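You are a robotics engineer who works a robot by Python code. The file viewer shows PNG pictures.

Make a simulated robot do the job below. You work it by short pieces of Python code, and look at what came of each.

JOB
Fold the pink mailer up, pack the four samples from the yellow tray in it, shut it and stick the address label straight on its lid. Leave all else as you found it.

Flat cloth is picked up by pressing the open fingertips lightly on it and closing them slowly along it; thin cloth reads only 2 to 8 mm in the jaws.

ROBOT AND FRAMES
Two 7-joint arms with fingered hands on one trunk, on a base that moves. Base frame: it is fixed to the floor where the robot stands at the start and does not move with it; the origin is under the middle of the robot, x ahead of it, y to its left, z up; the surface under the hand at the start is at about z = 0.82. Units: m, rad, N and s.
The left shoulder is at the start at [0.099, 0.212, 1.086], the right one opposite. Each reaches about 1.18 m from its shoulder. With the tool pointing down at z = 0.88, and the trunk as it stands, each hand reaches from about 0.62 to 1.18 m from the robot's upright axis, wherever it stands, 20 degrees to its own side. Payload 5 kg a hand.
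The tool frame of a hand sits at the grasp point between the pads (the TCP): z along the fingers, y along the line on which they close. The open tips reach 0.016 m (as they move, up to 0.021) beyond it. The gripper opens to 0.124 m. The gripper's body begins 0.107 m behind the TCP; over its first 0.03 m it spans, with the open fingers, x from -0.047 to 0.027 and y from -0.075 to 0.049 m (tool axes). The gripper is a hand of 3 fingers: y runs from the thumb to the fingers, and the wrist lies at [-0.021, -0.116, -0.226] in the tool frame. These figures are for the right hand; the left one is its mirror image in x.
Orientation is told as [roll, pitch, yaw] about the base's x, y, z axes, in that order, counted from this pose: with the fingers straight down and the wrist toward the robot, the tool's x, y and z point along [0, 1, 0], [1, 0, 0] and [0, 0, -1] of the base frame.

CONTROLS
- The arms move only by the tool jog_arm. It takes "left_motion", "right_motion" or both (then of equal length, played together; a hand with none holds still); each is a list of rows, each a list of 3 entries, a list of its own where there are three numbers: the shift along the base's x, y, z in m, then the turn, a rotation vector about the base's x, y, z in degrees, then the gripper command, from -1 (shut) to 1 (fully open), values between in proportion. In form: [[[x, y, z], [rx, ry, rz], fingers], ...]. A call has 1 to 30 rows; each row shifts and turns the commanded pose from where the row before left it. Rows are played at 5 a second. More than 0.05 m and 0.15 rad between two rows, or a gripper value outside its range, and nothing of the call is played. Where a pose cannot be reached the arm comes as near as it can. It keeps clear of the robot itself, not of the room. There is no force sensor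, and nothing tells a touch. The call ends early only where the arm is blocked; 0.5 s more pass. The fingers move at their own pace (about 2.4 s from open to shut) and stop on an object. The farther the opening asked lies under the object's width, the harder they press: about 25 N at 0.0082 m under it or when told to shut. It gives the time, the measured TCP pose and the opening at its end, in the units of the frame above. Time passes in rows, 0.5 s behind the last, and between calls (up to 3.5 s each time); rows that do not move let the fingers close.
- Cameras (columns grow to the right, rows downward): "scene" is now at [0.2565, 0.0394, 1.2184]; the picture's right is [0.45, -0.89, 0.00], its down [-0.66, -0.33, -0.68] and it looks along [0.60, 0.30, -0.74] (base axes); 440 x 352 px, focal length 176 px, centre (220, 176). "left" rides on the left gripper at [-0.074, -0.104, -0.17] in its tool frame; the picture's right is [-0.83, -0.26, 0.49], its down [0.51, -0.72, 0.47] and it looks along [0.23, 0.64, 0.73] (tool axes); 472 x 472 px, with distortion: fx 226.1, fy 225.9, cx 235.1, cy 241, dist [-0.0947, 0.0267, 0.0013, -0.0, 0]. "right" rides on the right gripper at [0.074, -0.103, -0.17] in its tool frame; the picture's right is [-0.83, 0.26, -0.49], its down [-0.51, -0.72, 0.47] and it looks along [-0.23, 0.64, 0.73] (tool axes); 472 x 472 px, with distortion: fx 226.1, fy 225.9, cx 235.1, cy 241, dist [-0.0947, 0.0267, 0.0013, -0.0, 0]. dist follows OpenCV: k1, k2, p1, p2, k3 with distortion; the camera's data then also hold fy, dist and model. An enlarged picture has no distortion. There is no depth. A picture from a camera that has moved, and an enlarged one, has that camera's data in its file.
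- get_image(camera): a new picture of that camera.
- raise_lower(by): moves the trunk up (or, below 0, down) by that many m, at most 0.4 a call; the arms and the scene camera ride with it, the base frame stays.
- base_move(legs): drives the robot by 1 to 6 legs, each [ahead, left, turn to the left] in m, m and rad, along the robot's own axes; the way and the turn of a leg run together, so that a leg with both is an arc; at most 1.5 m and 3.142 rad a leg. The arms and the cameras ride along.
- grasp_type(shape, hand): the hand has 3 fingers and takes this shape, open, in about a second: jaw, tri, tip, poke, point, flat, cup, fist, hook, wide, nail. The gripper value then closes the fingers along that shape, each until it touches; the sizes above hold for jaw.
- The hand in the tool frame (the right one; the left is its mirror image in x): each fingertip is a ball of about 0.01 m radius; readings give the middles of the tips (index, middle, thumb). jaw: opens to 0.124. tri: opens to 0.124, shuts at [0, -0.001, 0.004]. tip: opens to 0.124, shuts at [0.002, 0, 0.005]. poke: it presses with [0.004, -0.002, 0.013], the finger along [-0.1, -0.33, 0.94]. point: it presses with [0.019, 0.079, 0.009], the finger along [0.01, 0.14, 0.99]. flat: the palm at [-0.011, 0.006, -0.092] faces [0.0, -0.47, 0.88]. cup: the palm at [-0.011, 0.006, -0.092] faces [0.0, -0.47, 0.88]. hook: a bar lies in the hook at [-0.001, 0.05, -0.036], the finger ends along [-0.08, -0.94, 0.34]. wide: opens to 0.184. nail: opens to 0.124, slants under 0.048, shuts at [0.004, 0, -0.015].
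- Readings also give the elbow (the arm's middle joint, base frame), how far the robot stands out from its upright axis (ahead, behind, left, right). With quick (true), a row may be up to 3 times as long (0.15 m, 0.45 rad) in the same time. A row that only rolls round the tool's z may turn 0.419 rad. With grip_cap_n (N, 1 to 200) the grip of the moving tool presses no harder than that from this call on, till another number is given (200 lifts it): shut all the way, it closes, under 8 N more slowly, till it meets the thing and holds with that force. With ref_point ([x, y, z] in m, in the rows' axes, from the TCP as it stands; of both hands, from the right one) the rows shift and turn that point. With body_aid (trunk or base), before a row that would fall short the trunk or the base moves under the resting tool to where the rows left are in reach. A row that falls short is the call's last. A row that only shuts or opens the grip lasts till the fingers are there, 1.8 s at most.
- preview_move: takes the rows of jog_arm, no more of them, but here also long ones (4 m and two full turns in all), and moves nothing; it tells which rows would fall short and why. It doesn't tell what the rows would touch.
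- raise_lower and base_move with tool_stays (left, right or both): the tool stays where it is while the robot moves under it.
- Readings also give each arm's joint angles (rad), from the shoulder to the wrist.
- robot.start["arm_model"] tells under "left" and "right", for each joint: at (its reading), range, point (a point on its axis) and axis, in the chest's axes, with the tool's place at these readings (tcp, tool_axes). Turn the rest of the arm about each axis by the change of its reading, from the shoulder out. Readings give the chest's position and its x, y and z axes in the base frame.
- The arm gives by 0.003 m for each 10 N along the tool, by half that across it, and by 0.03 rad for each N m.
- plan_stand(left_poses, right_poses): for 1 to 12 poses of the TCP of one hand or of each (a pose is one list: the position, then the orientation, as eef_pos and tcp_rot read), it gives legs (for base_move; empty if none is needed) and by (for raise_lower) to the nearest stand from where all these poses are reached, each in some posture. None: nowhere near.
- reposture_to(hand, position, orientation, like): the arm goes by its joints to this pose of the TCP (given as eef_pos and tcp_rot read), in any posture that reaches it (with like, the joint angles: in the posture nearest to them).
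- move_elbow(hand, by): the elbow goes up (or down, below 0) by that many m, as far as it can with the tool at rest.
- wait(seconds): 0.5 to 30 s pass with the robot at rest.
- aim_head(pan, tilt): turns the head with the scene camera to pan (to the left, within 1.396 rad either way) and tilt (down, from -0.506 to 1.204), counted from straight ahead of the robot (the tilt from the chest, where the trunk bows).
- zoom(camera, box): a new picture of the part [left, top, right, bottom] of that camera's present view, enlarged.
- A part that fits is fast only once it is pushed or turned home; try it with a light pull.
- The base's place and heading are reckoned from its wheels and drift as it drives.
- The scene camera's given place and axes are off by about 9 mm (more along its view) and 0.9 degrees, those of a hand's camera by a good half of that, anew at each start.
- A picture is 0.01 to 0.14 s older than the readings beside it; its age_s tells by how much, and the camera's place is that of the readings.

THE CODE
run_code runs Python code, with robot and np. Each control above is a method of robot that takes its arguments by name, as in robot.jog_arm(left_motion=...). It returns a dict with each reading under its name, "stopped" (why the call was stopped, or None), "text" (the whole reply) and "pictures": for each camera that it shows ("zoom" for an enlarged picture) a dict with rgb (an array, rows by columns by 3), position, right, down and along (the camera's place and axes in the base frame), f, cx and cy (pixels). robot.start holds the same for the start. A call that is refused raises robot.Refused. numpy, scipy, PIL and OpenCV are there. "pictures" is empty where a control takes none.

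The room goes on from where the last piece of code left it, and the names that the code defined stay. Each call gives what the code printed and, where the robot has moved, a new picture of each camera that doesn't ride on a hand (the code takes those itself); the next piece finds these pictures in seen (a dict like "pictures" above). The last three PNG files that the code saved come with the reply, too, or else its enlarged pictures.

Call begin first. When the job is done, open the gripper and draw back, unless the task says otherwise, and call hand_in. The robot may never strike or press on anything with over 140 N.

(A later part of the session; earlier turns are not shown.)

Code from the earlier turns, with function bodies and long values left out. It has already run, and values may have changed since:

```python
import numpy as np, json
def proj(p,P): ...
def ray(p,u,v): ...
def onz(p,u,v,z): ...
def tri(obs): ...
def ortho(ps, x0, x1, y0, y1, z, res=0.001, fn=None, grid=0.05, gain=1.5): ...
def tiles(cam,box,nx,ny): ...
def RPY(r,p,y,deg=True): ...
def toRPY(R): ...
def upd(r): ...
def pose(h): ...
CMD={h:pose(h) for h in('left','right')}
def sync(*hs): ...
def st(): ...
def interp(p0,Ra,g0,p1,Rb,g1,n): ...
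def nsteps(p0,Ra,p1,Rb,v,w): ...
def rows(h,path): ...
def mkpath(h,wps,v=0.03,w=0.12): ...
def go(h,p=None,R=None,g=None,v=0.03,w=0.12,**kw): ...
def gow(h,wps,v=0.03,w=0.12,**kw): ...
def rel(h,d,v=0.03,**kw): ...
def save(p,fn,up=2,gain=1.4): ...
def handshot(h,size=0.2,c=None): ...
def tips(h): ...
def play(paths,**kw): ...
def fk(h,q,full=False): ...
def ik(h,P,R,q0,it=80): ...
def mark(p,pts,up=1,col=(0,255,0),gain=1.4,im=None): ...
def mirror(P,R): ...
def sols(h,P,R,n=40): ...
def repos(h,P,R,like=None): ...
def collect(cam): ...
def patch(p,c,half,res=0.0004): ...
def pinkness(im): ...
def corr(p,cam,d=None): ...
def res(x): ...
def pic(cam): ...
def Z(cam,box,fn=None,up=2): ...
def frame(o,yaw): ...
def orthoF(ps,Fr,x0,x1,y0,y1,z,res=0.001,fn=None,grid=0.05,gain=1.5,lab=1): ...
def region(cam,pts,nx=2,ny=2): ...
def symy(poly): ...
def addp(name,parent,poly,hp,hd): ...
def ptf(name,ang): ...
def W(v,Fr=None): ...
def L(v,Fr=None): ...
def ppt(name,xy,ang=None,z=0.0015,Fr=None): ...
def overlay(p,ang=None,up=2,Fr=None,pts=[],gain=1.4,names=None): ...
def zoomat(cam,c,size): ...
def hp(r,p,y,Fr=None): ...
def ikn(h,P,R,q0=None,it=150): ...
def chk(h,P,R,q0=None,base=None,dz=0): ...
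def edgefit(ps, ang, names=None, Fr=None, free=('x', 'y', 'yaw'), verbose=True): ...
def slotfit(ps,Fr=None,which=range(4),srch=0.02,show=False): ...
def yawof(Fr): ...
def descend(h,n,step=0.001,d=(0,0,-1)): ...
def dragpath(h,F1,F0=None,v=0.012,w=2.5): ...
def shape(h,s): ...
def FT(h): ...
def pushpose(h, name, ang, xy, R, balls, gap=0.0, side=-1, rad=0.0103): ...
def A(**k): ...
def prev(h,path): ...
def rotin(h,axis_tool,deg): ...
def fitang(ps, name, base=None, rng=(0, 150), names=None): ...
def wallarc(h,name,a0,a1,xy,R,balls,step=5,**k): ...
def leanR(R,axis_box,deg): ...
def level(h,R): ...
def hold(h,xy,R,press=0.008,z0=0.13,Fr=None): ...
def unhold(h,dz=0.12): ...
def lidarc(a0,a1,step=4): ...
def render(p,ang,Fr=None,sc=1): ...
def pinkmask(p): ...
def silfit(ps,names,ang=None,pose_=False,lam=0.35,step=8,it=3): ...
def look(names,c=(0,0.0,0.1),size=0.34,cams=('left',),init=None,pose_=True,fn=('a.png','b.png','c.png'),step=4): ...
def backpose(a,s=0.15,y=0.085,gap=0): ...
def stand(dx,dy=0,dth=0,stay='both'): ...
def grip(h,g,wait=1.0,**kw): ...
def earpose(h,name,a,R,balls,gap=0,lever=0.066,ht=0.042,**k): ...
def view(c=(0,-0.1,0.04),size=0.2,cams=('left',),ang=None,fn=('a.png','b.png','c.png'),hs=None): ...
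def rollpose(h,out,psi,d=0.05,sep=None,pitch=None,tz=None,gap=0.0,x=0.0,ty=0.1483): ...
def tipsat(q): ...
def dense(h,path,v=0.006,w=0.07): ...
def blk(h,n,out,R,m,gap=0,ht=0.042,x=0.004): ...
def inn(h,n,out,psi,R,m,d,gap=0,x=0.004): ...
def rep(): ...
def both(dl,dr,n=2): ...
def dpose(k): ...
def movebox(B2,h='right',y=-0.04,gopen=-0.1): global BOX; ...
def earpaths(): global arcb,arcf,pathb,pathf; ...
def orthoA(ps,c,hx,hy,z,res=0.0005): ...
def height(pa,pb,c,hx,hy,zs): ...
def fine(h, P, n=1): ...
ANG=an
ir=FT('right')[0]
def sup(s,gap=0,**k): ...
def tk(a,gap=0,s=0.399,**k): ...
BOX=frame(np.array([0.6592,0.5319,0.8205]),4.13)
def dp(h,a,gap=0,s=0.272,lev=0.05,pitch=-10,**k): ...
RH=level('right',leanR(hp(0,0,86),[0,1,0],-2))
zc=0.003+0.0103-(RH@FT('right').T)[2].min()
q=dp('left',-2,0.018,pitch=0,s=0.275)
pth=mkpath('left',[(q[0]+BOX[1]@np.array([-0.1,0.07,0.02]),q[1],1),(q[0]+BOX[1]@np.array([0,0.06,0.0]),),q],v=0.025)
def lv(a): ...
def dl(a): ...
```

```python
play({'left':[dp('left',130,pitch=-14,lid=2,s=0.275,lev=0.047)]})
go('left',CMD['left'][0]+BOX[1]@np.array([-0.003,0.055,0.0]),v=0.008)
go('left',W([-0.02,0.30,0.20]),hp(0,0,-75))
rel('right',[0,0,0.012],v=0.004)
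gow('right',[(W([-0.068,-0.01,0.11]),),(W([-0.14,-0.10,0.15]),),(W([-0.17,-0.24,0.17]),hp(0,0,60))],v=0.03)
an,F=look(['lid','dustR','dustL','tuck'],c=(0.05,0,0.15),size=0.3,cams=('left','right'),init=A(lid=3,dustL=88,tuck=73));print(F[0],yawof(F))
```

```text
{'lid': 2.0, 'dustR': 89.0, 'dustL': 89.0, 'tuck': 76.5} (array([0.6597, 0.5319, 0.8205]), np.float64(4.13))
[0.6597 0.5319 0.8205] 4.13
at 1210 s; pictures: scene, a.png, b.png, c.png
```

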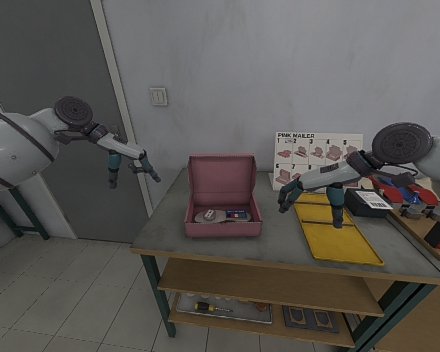

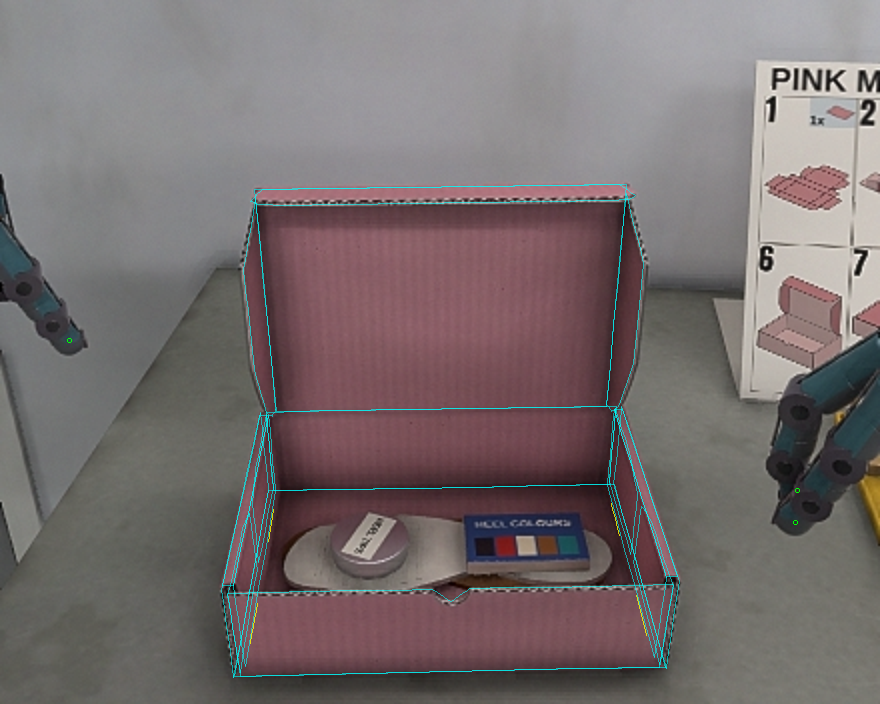

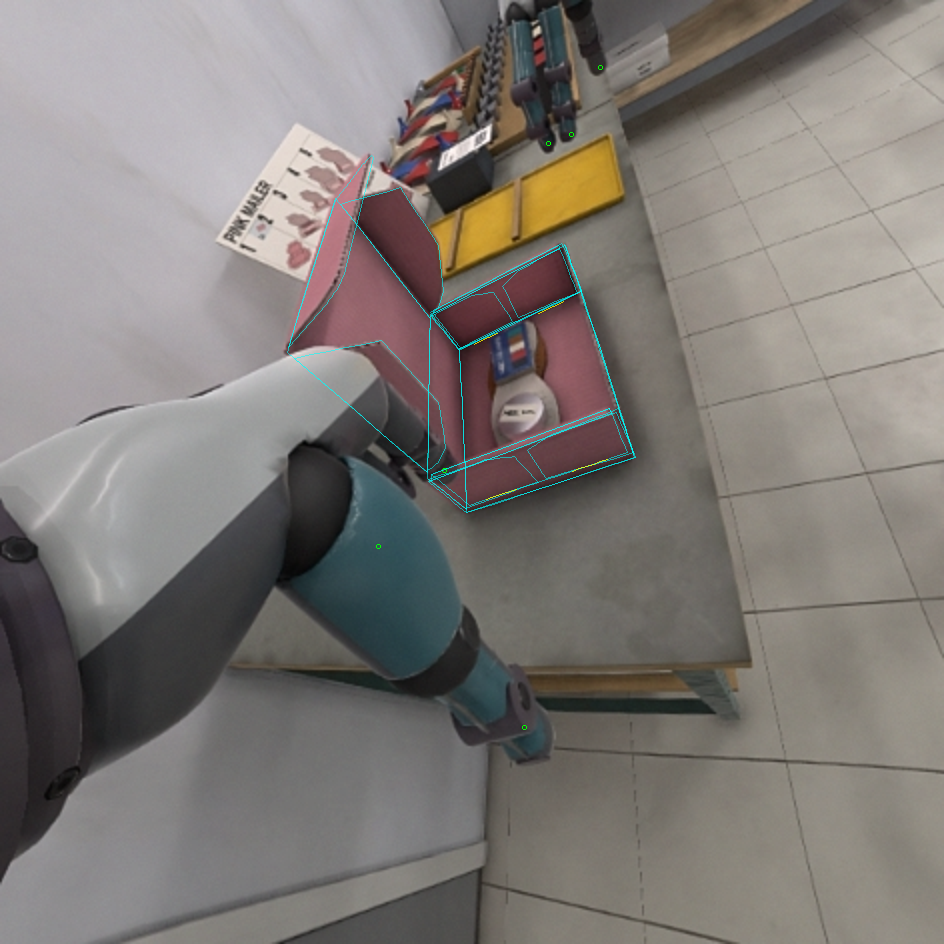

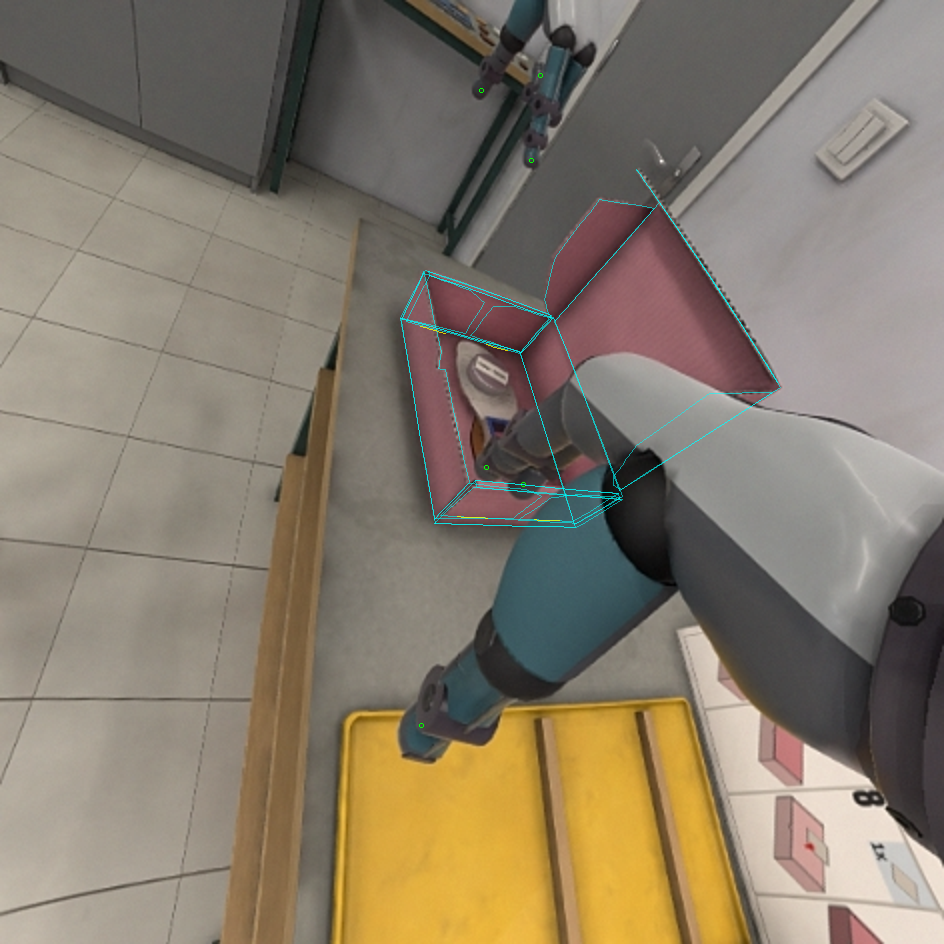

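```python
BOX=F;ANG.update(lid=2,dustR=88,dustL=88,tuck=75.5)
il=np.array([-0.0007,0.0705,0.0035])
def lp(el,lev=0.15,gap=0,y=0.01,R=None,h='left'):
    # el: lid elevation over the horizontal
    if R is None: R=hp(0,3,-90)
    return (pushpose(h,'lid',A(lid=180-ANG['back']-el),(0.165+lev,y),R,il if h=='left' else ir,gap=gap),R,1)
RL0=leanR(hp(0,0,-90),[0,1,0],4)
Rg=hp(0,-20,0);Pg=W([-0.095,-0.04,0.057])
pr=mkpath('right',[(Pg+BOX[1]@np.array([-0.03,0,0.07]),Rg,-0.2),(Pg+[0,0,0.04],),(Pg,)],v=0.025)
print(prev('right',pr))
q=lp(90,0.155,0.02,R=RL0)
pl=mkpath('left',[(q[0]+BOX[1]@np.array([0,0.17,0.03]),RL0,1),q],v=0.03)
print(prev('left',pl+[lp(e,0.14,R=RL0) for e in(80,60,45)]+[lp(e,0.045) for e in(30,20,0)]))
print(L(q[0]),L(q[0]+q[1]@il),BOX[1].T@RL0@np.array([0.021,-0.116,-0.226]))
```

```text
every row is in reach
every row is in reach
[0.1273 0.0805 0.2329] [0.1263 0.01   0.2295] [0.0367 0.116  0.224 ]
at 1212 s; pictures: scene
```

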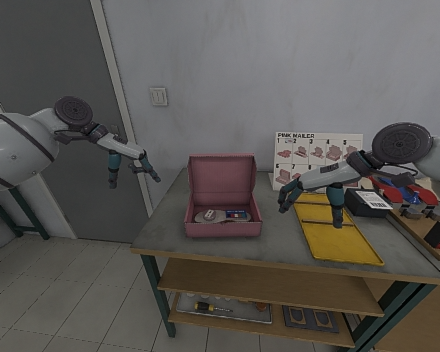

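```python
play({'left':pl})
gow('right',[(Pg+BOX[1]@np.array([-0.03,0,0.08]),Rg,-0.35)],v=0.025);upd(robot.wait(seconds=1))
gow('right',[(Pg+[0,0,0.04],),(Pg,)],v=0.012)
print(L(np.array(tips('right'))))
vs=view(c=(0.0,0.0,0.14),size=0.3,cams=('right','left'))
```

```text
[[-0.0653 -0.0319  0.0623]
 [-0.0662 -0.0548  0.0619]
 [-0.1229 -0.0398  0.0427]]
at 1223 s; pictures: scene, a.png, b.png, c.png
```

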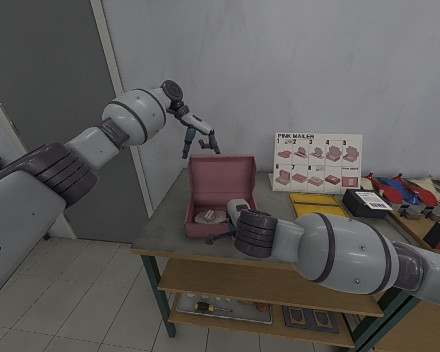

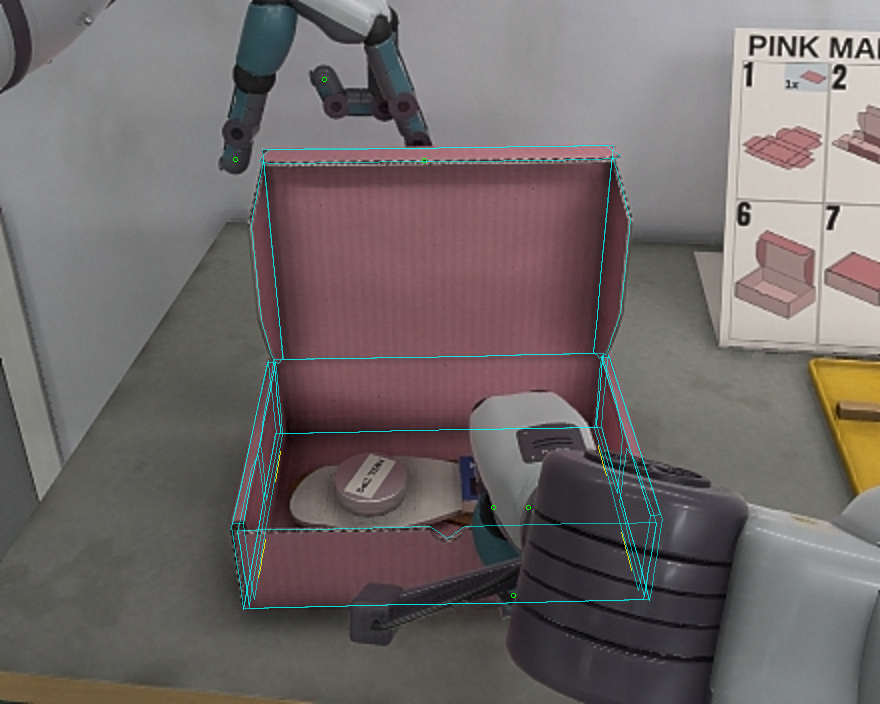

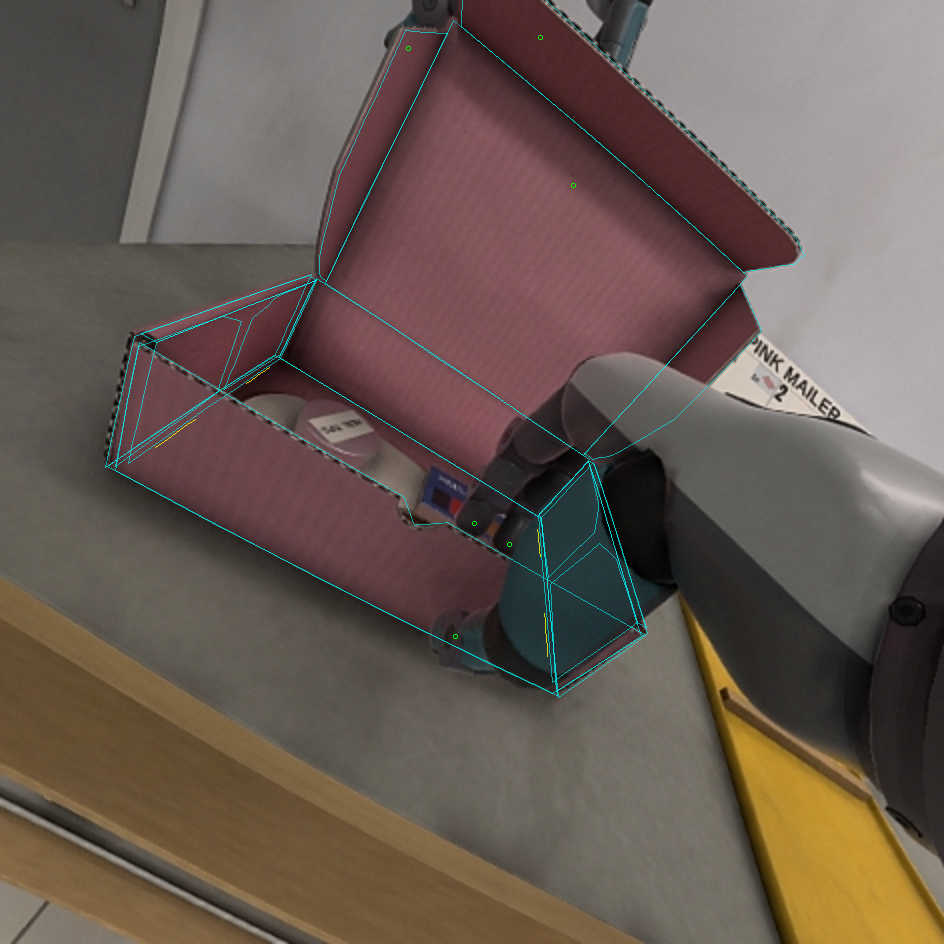

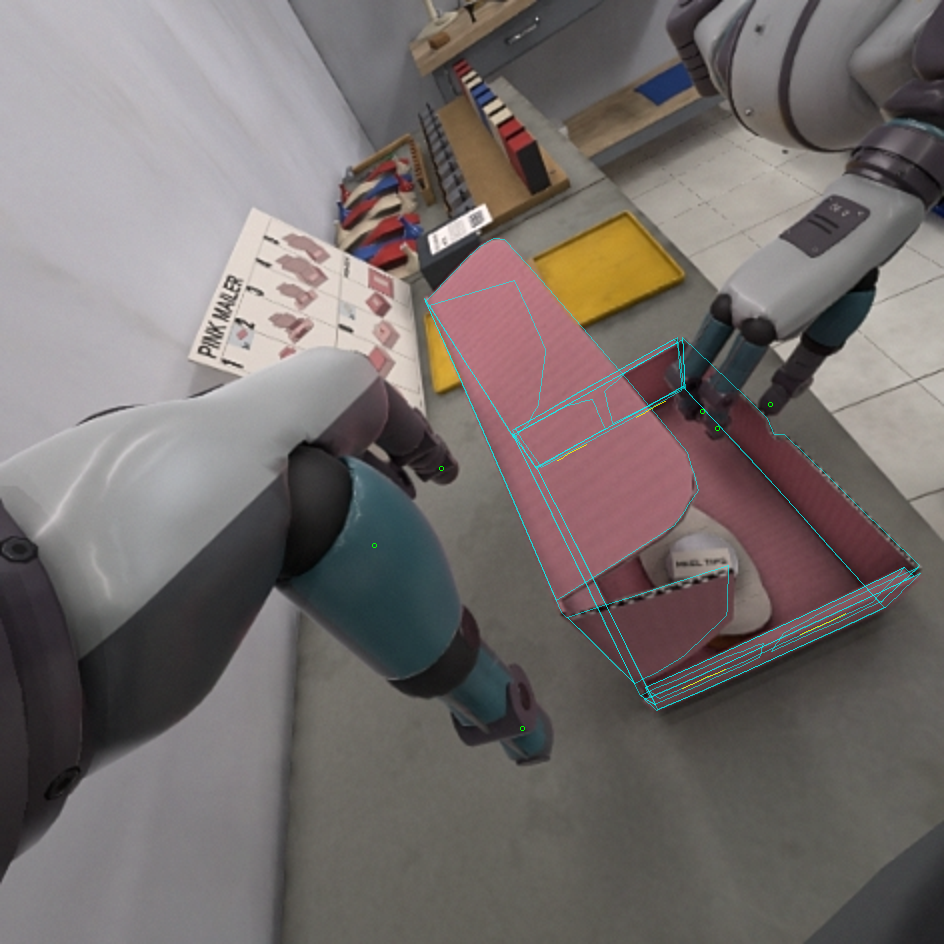

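```python
grip('right',-1,0.5,grip_cap_n=14)
go('left',*lp(90,0.157,0.003,R=RL0),v=0.006)
els=np.linspace(90,62,15);lvs=np.linspace(0.157,0.135,15)
play({'left':[lp(e,l,0,R=RL0) for e,l in zip(els,lvs)]})
st()
an,F=look(['lid','dustR','dustL','tuck'],c=(0.02,0,0.14),size=0.3,cams=('right','left'),init=A(lid=30));print(F[0],yawof(F))
```

```text
left [0.6984 0.6136 1.0225] [ -4.    0.1 -85.8] w 0.1193 tip err mm [ 2.1 -1.7 -0.6] deg [ 0.1 -0.   0.1]
right [0.5676 0.4853 0.8768] [ -0.1 -19.9   4.1] w 0.0001 jaw err mm [-0.2  0.1 -0.7] deg [-0.1  0.1 -0.1]
{'lid': 27.0, 'dustR': 88.0, 'dustL': 87.0, 'tuck': 75.5} (array([0.6591, 0.5329, 0.8205]), np.float64(3.93))
[0.6591 0.5329 0.8205] 3.9299999999999997
at 1230 s; pictures: scene, a.png, b.png, c.png
```

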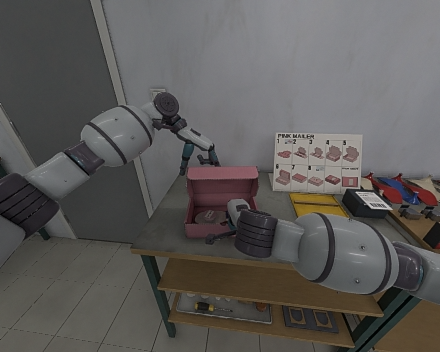

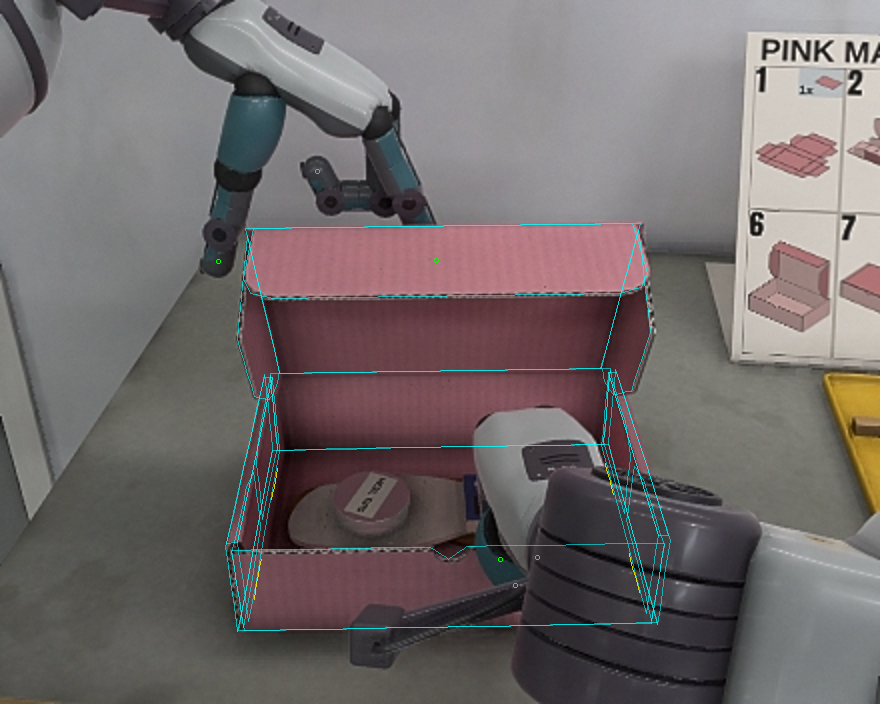

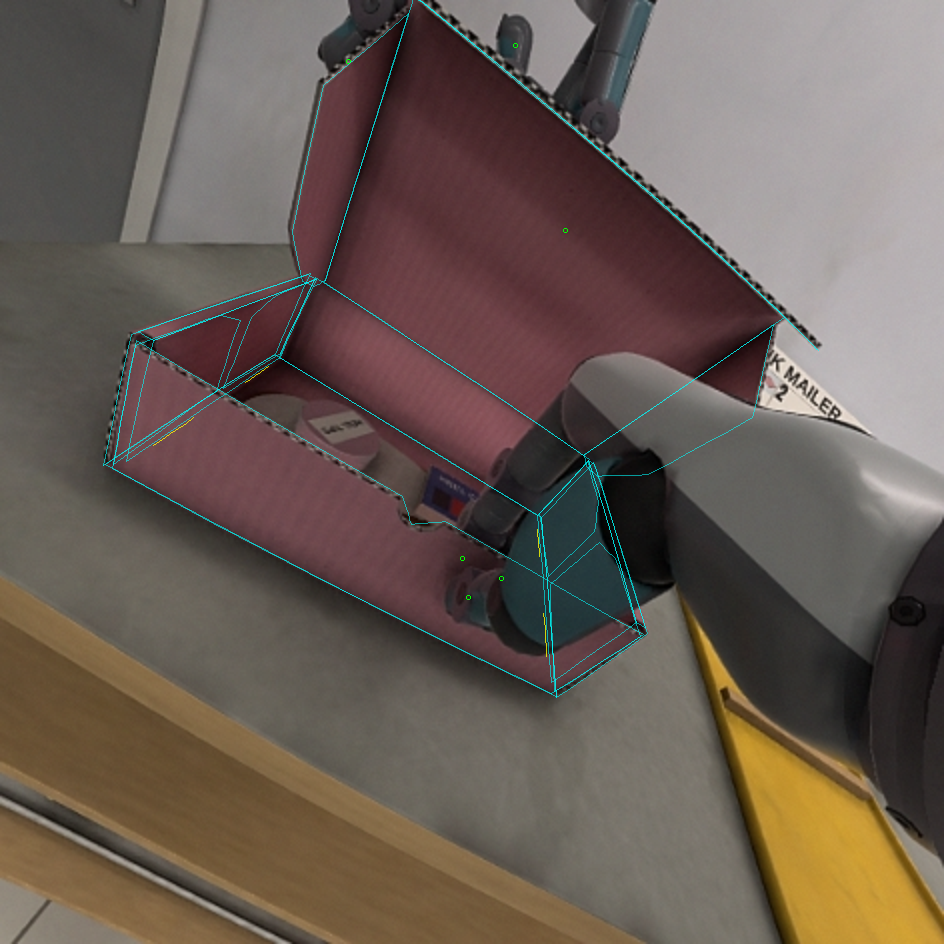

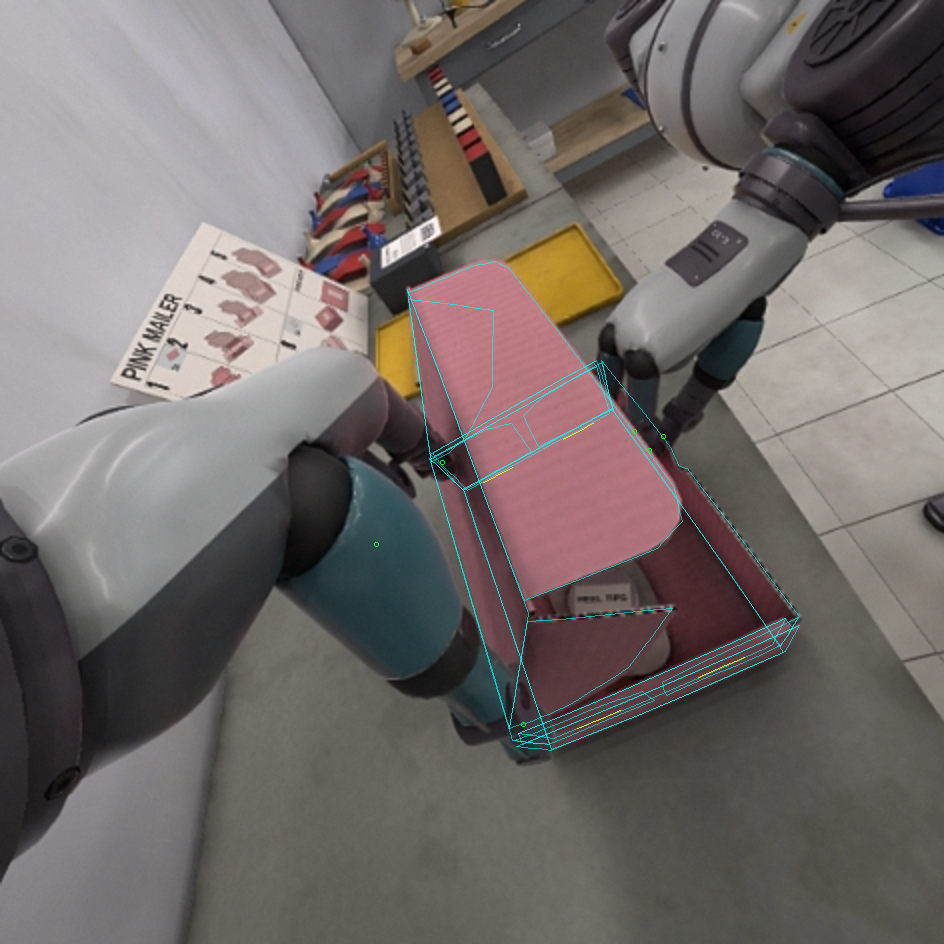

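```python
BOX=F;ANG.update(lid=27,dustR=88,dustL=87,tuck=75.5)
go('left',*lp(60.5,0.131,0,R=RL0),v=0.003)
grip('right',-0.7,0.5,grip_cap_n=200)
gow('right',[(Pg+BOX[1]@np.array([-0.004,0,0.034]),),(Pg+BOX[1]@np.array([-0.06,0,0.045]),)],v=0.012)
gow('right',[(W([-0.2,-0.1,0.12]),hp(0,0,30))],v=0.03)
shape('right','tip');upd(robot.wait(seconds=1))
an,F=look(['lid','dustR','dustL','tuck'],c=(0.02,0,0.14),size=0.3,cams=('right','left'),init=A(lid=30));print(F[0],yawof(F))
save(zoomat('scene',W([0.05,0.128,0.085]),0.07),'b.png');save(zoomat('scene',W([0.05,-0.128,0.085]),0.07),'c.png')
```

```text
{'lid': 24.0, 'dustR': 87.5, 'dustL': 87.5, 'tuck': 72.5} (array([0.6479, 0.5361, 0.8205]), np.float64(5.93))
[0.6479 0.5361 0.8205] 5.93
at 1244 s; pictures: scene, a.png, b.png, c.png
```

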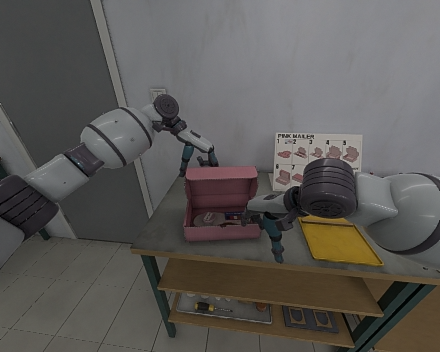

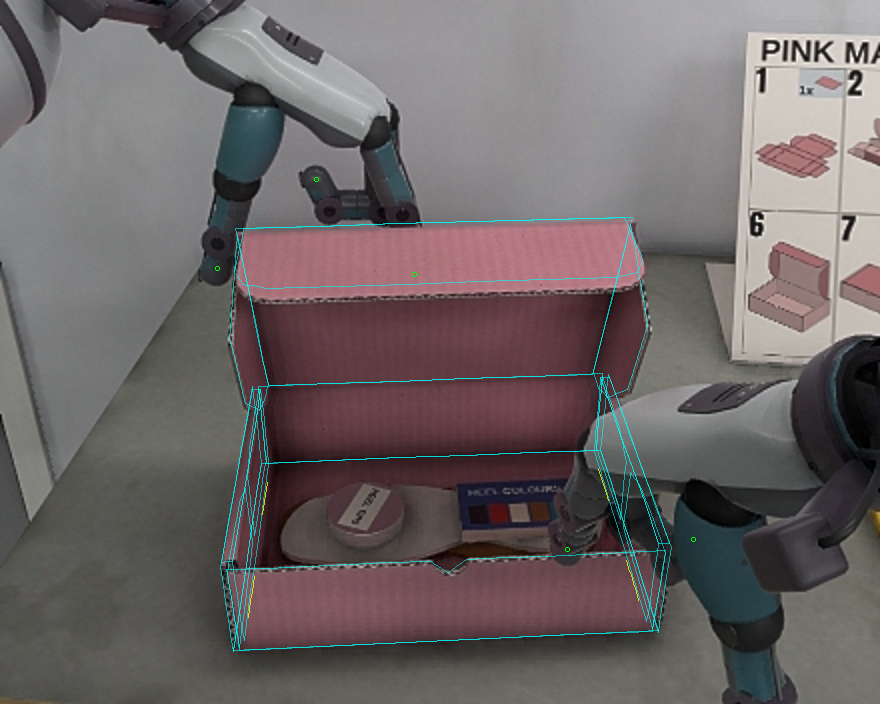

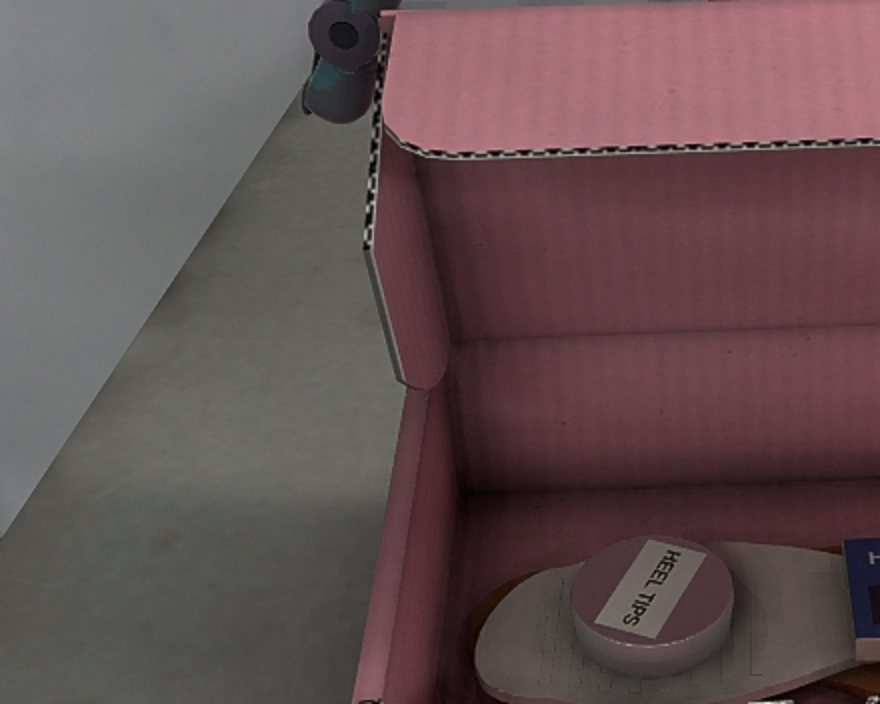

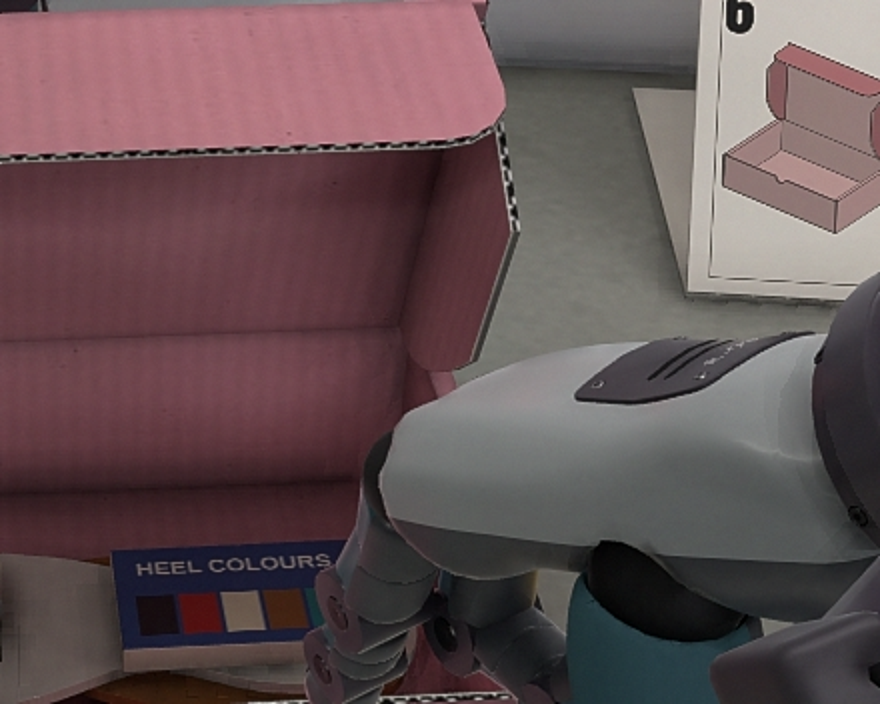

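```python
an,F=look(['lid'],c=(0.02,0,0.14),size=0.3,cams=('right','left'),init=A(lid=25));print(F[0],yawof(F))
BOX=F;ANG.update(lid=an['lid'])
RSt=leanR(hp(0,3,65),[0,1,0],-15)
def stop(gap,z=0.04,y=0.0): return (W([-0.0955-0.0103-gap,y,z])-RSt@ir,RSt,1)
pth=mkpath('right',[stop(0.04,0.07,-0.02),stop(0.012)],v=0.025)
print(prev('right',pth),(BOX[1].T@RSt@FT('right').T).T)
play({'right':pth});go('right',*stop(0.001),v=0.004)
print(L(np.array(tips('right'))),L(np.array(tips('left'))))
vs=view(c=(0.0,0.0,0.14),size=0.3,cams=('right','left'))
```

```text
{'lid': 23.5} (array([0.6458, 0.537 , 0.8205]), np.float64(6.33))
[0.6458 0.537  0.8205] 6.33
every row is in reach [[ 0.0299  0.0632  0.0005]
 [-0.0038 -0.0065  0.0587]
 [-0.0306 -0.0648 -0.006 ]]
[[-0.1075 -0.0007  0.0391]
 [-0.1395 -0.0685  0.0975]
 [-0.1662 -0.127   0.0329]] [[0.0562 0.0117 0.1921]
 [0.0758 0.0751 0.2526]
 [0.0616 0.1443 0.1964]]
at 1252 s; pictures: scene, a.png, b.png, c.png
```

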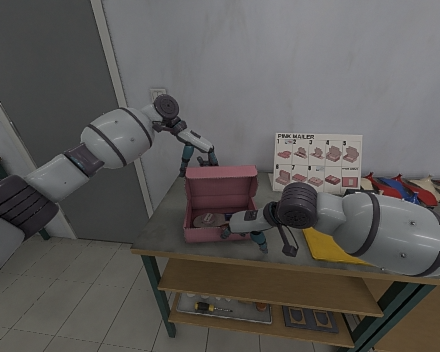

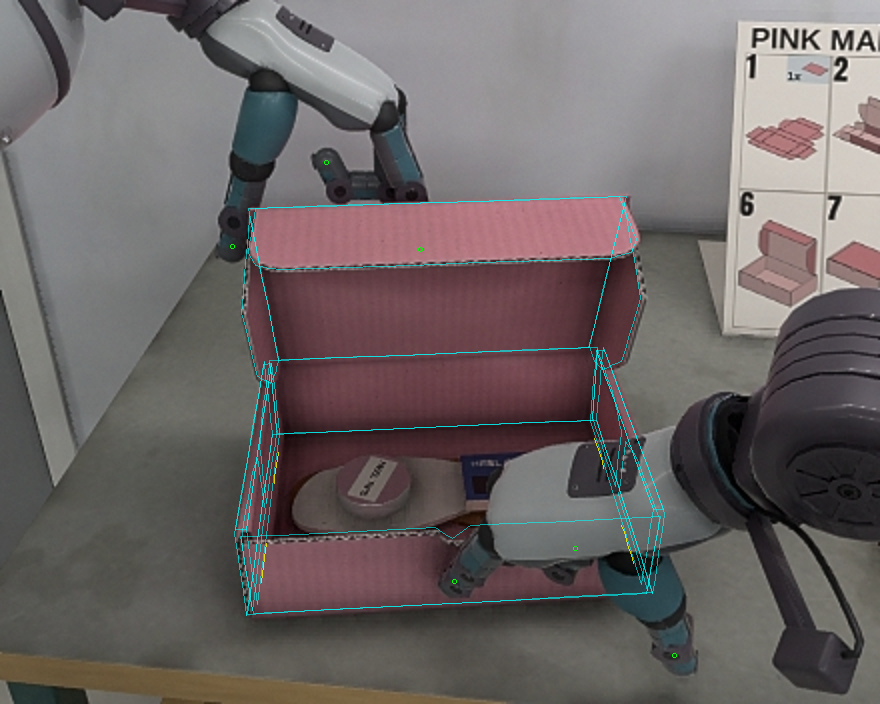

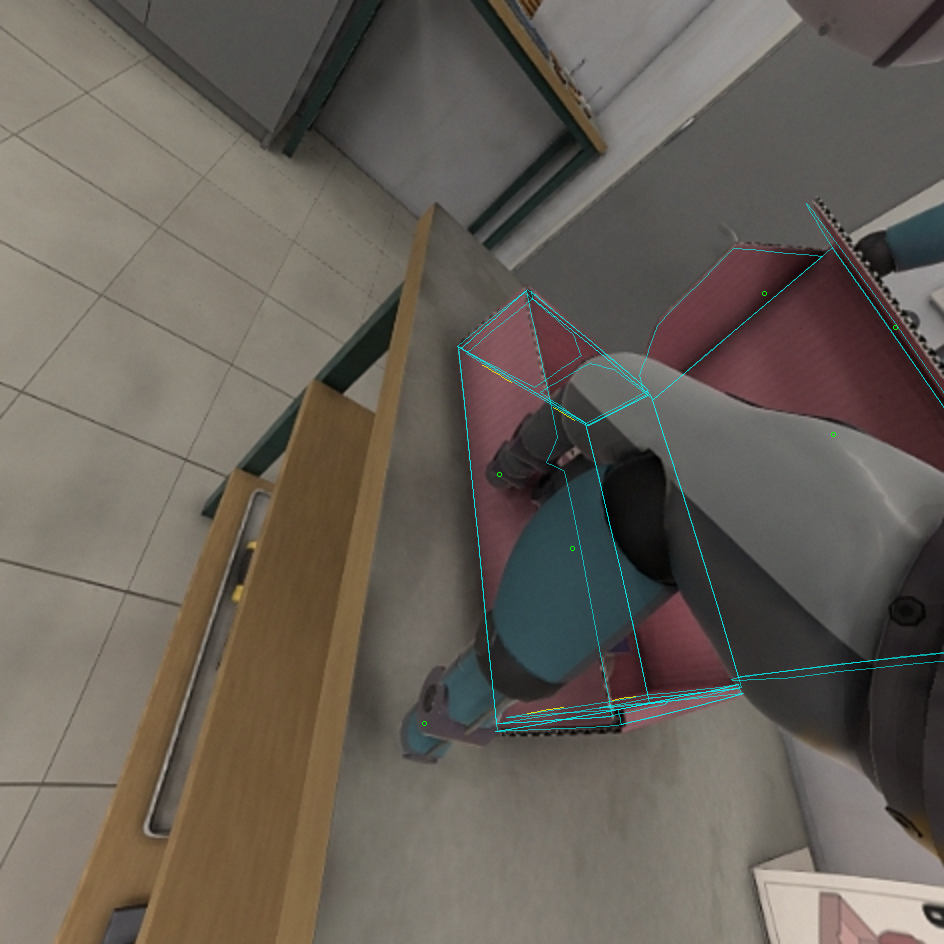

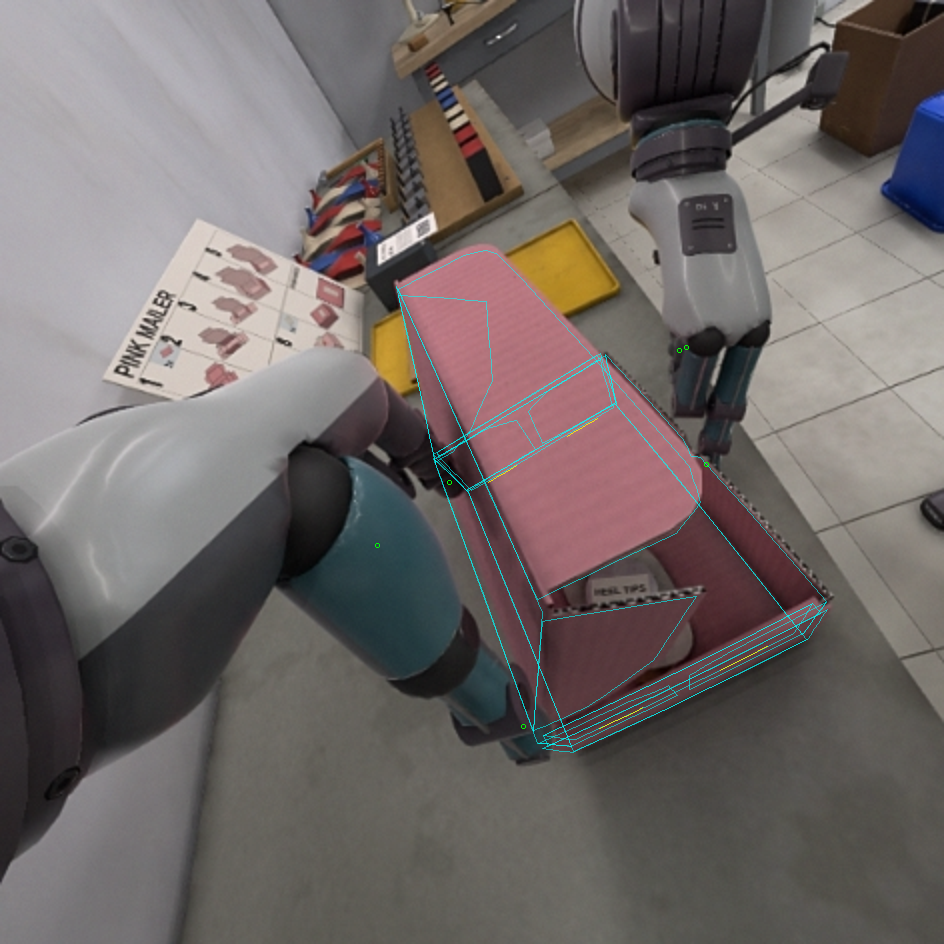

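```python
print(L(CMD['left'][0]+CMD['left'][1]@il),L(lp(66,0.125,0,y=0.003,R=RL0)[0]+RL0@il))
els=np.linspace(64,45,11);lvs=np.linspace(0.124,0.108,11)
play({'left':[lp(e,l,0,y=0.002,R=RL0) for e,l in zip(els,lvs)]})
st()
an,F=look(['lid','dustR','dustL'],c=(0.0,0,0.12),size=0.26,cams=('right','left'),init=A(lid=44));print(F[0],yawof(F))
save(zoomat('scene',W([0.03,0.128,0.085]),0.07),'b.png');save(zoomat('scene',W([0.03,-0.128,0.085]),0.07),'c.png')
```

```text
[0.0535 0.0028 0.1943] [0.0545 0.003  0.1934]
left [0.6694 0.6109 0.9818] [ -3.8   0.1 -85.8] w 0.1169 tip err mm [ 1.6 -1.4 -1.3] deg [ 0.1 -0.2  0. ]
right [0.5175 0.4603 0.8594] [-13.6  -3.3  71.4] w 0.1097 tip err mm [ 0.3  0.8 -0.3] deg [-0.   0.   0.1]
{'lid': 42.5, 'dustR': 90.0, 'dustL': 90.5} (array([0.6401, 0.5343, 0.8205]), np.float64(5.73))
[0.6401 0.5343 0.8205] 5.73
at 1260 s; pictures: scene, a.png, b.png, c.png
```

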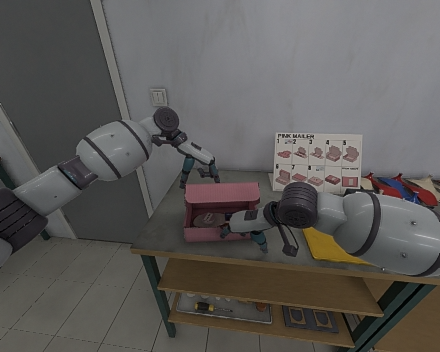

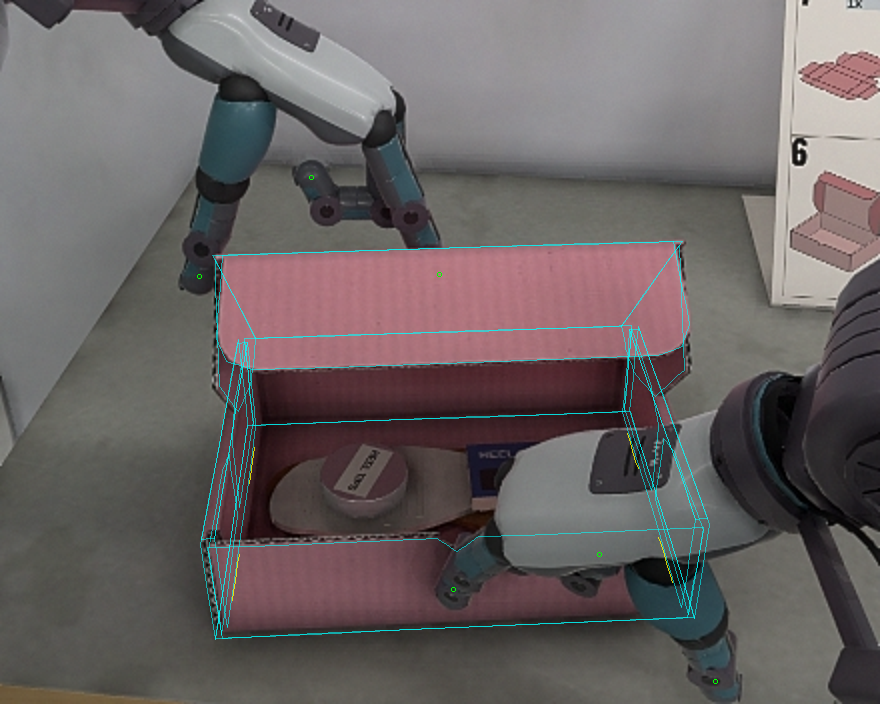

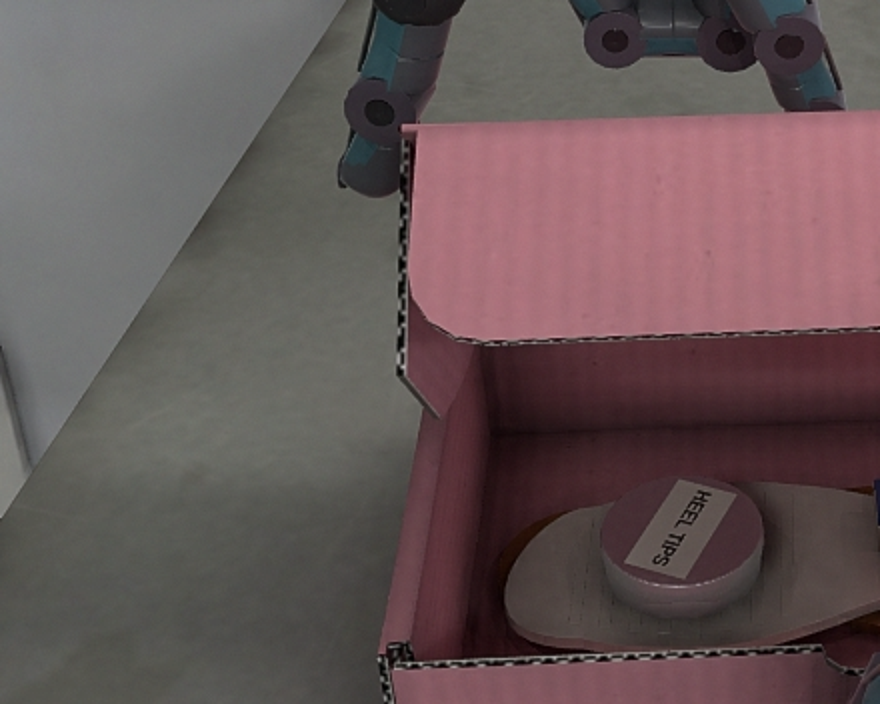

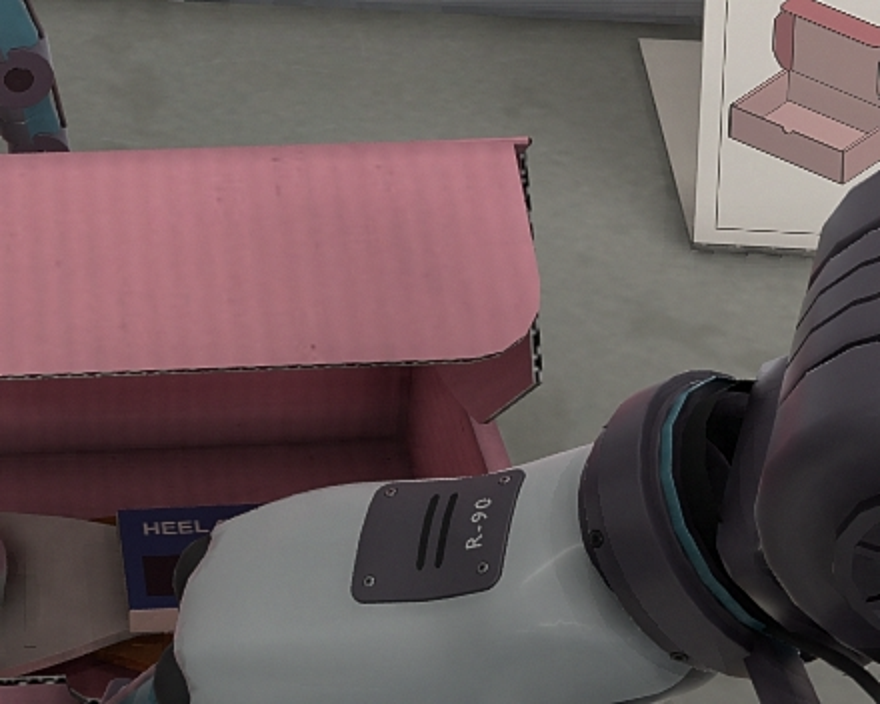

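```python
BOX=frame(np.array([0.6412,0.5348,0.8205]),5.8);ANG.update(lid=42.5,dustR=90,dustL=90)
print(L(CMD['left'][0]+CMD['left'][1]@il),L(lp(47,0.104,0,y=0.003,R=RL0)[0]+RL0@il))
els=np.linspace(46,39,7);lvs=np.linspace(0.104,0.095,7)
play({'left':[lp(e,l,0,y=0.003,R=RL0) for e,l in zip(els,lvs)]})
st();print(L(np.array(tips('left'))))
an,F=look(['lid'],c=(0.0,0,0.12),size=0.26,cams=('right','left'),init=A(lid=50));print(F[0],yawof(F))
save(zoomat('scene',W([0.01,0.128,0.085]),0.07),'b.png');save(zoomat('scene',W([0.01,-0.128,0.085]),0.07),'c.png')
```

```text
[0.0313 0.004  0.1592] [0.0322 0.003  0.1586]
left [0.6667 0.6082 0.9659] [ -3.9  -0.1 -85.9] w 0.1099 tip err mm [ 1.9 -2.8 -1.5] deg [-0.  -0.1 -0. ]
right [0.5178 0.4605 0.8596] [-13.6  -3.3  71.6] w 0.1166 tip err mm [ 0.6  1.  -0.1] deg [-0.   0.   0.2]
[[0.0315 0.0106 0.1394]
 [0.0495 0.0741 0.2008]
 [0.0346 0.1428 0.1441]]
{'lid': 53.0} (array([0.6431, 0.536 , 0.8205]), np.float64(5.8))
[0.6431 0.536  0.8205] 5.8
at 1268 s; pictures: scene, a.png, b.png, c.png
```

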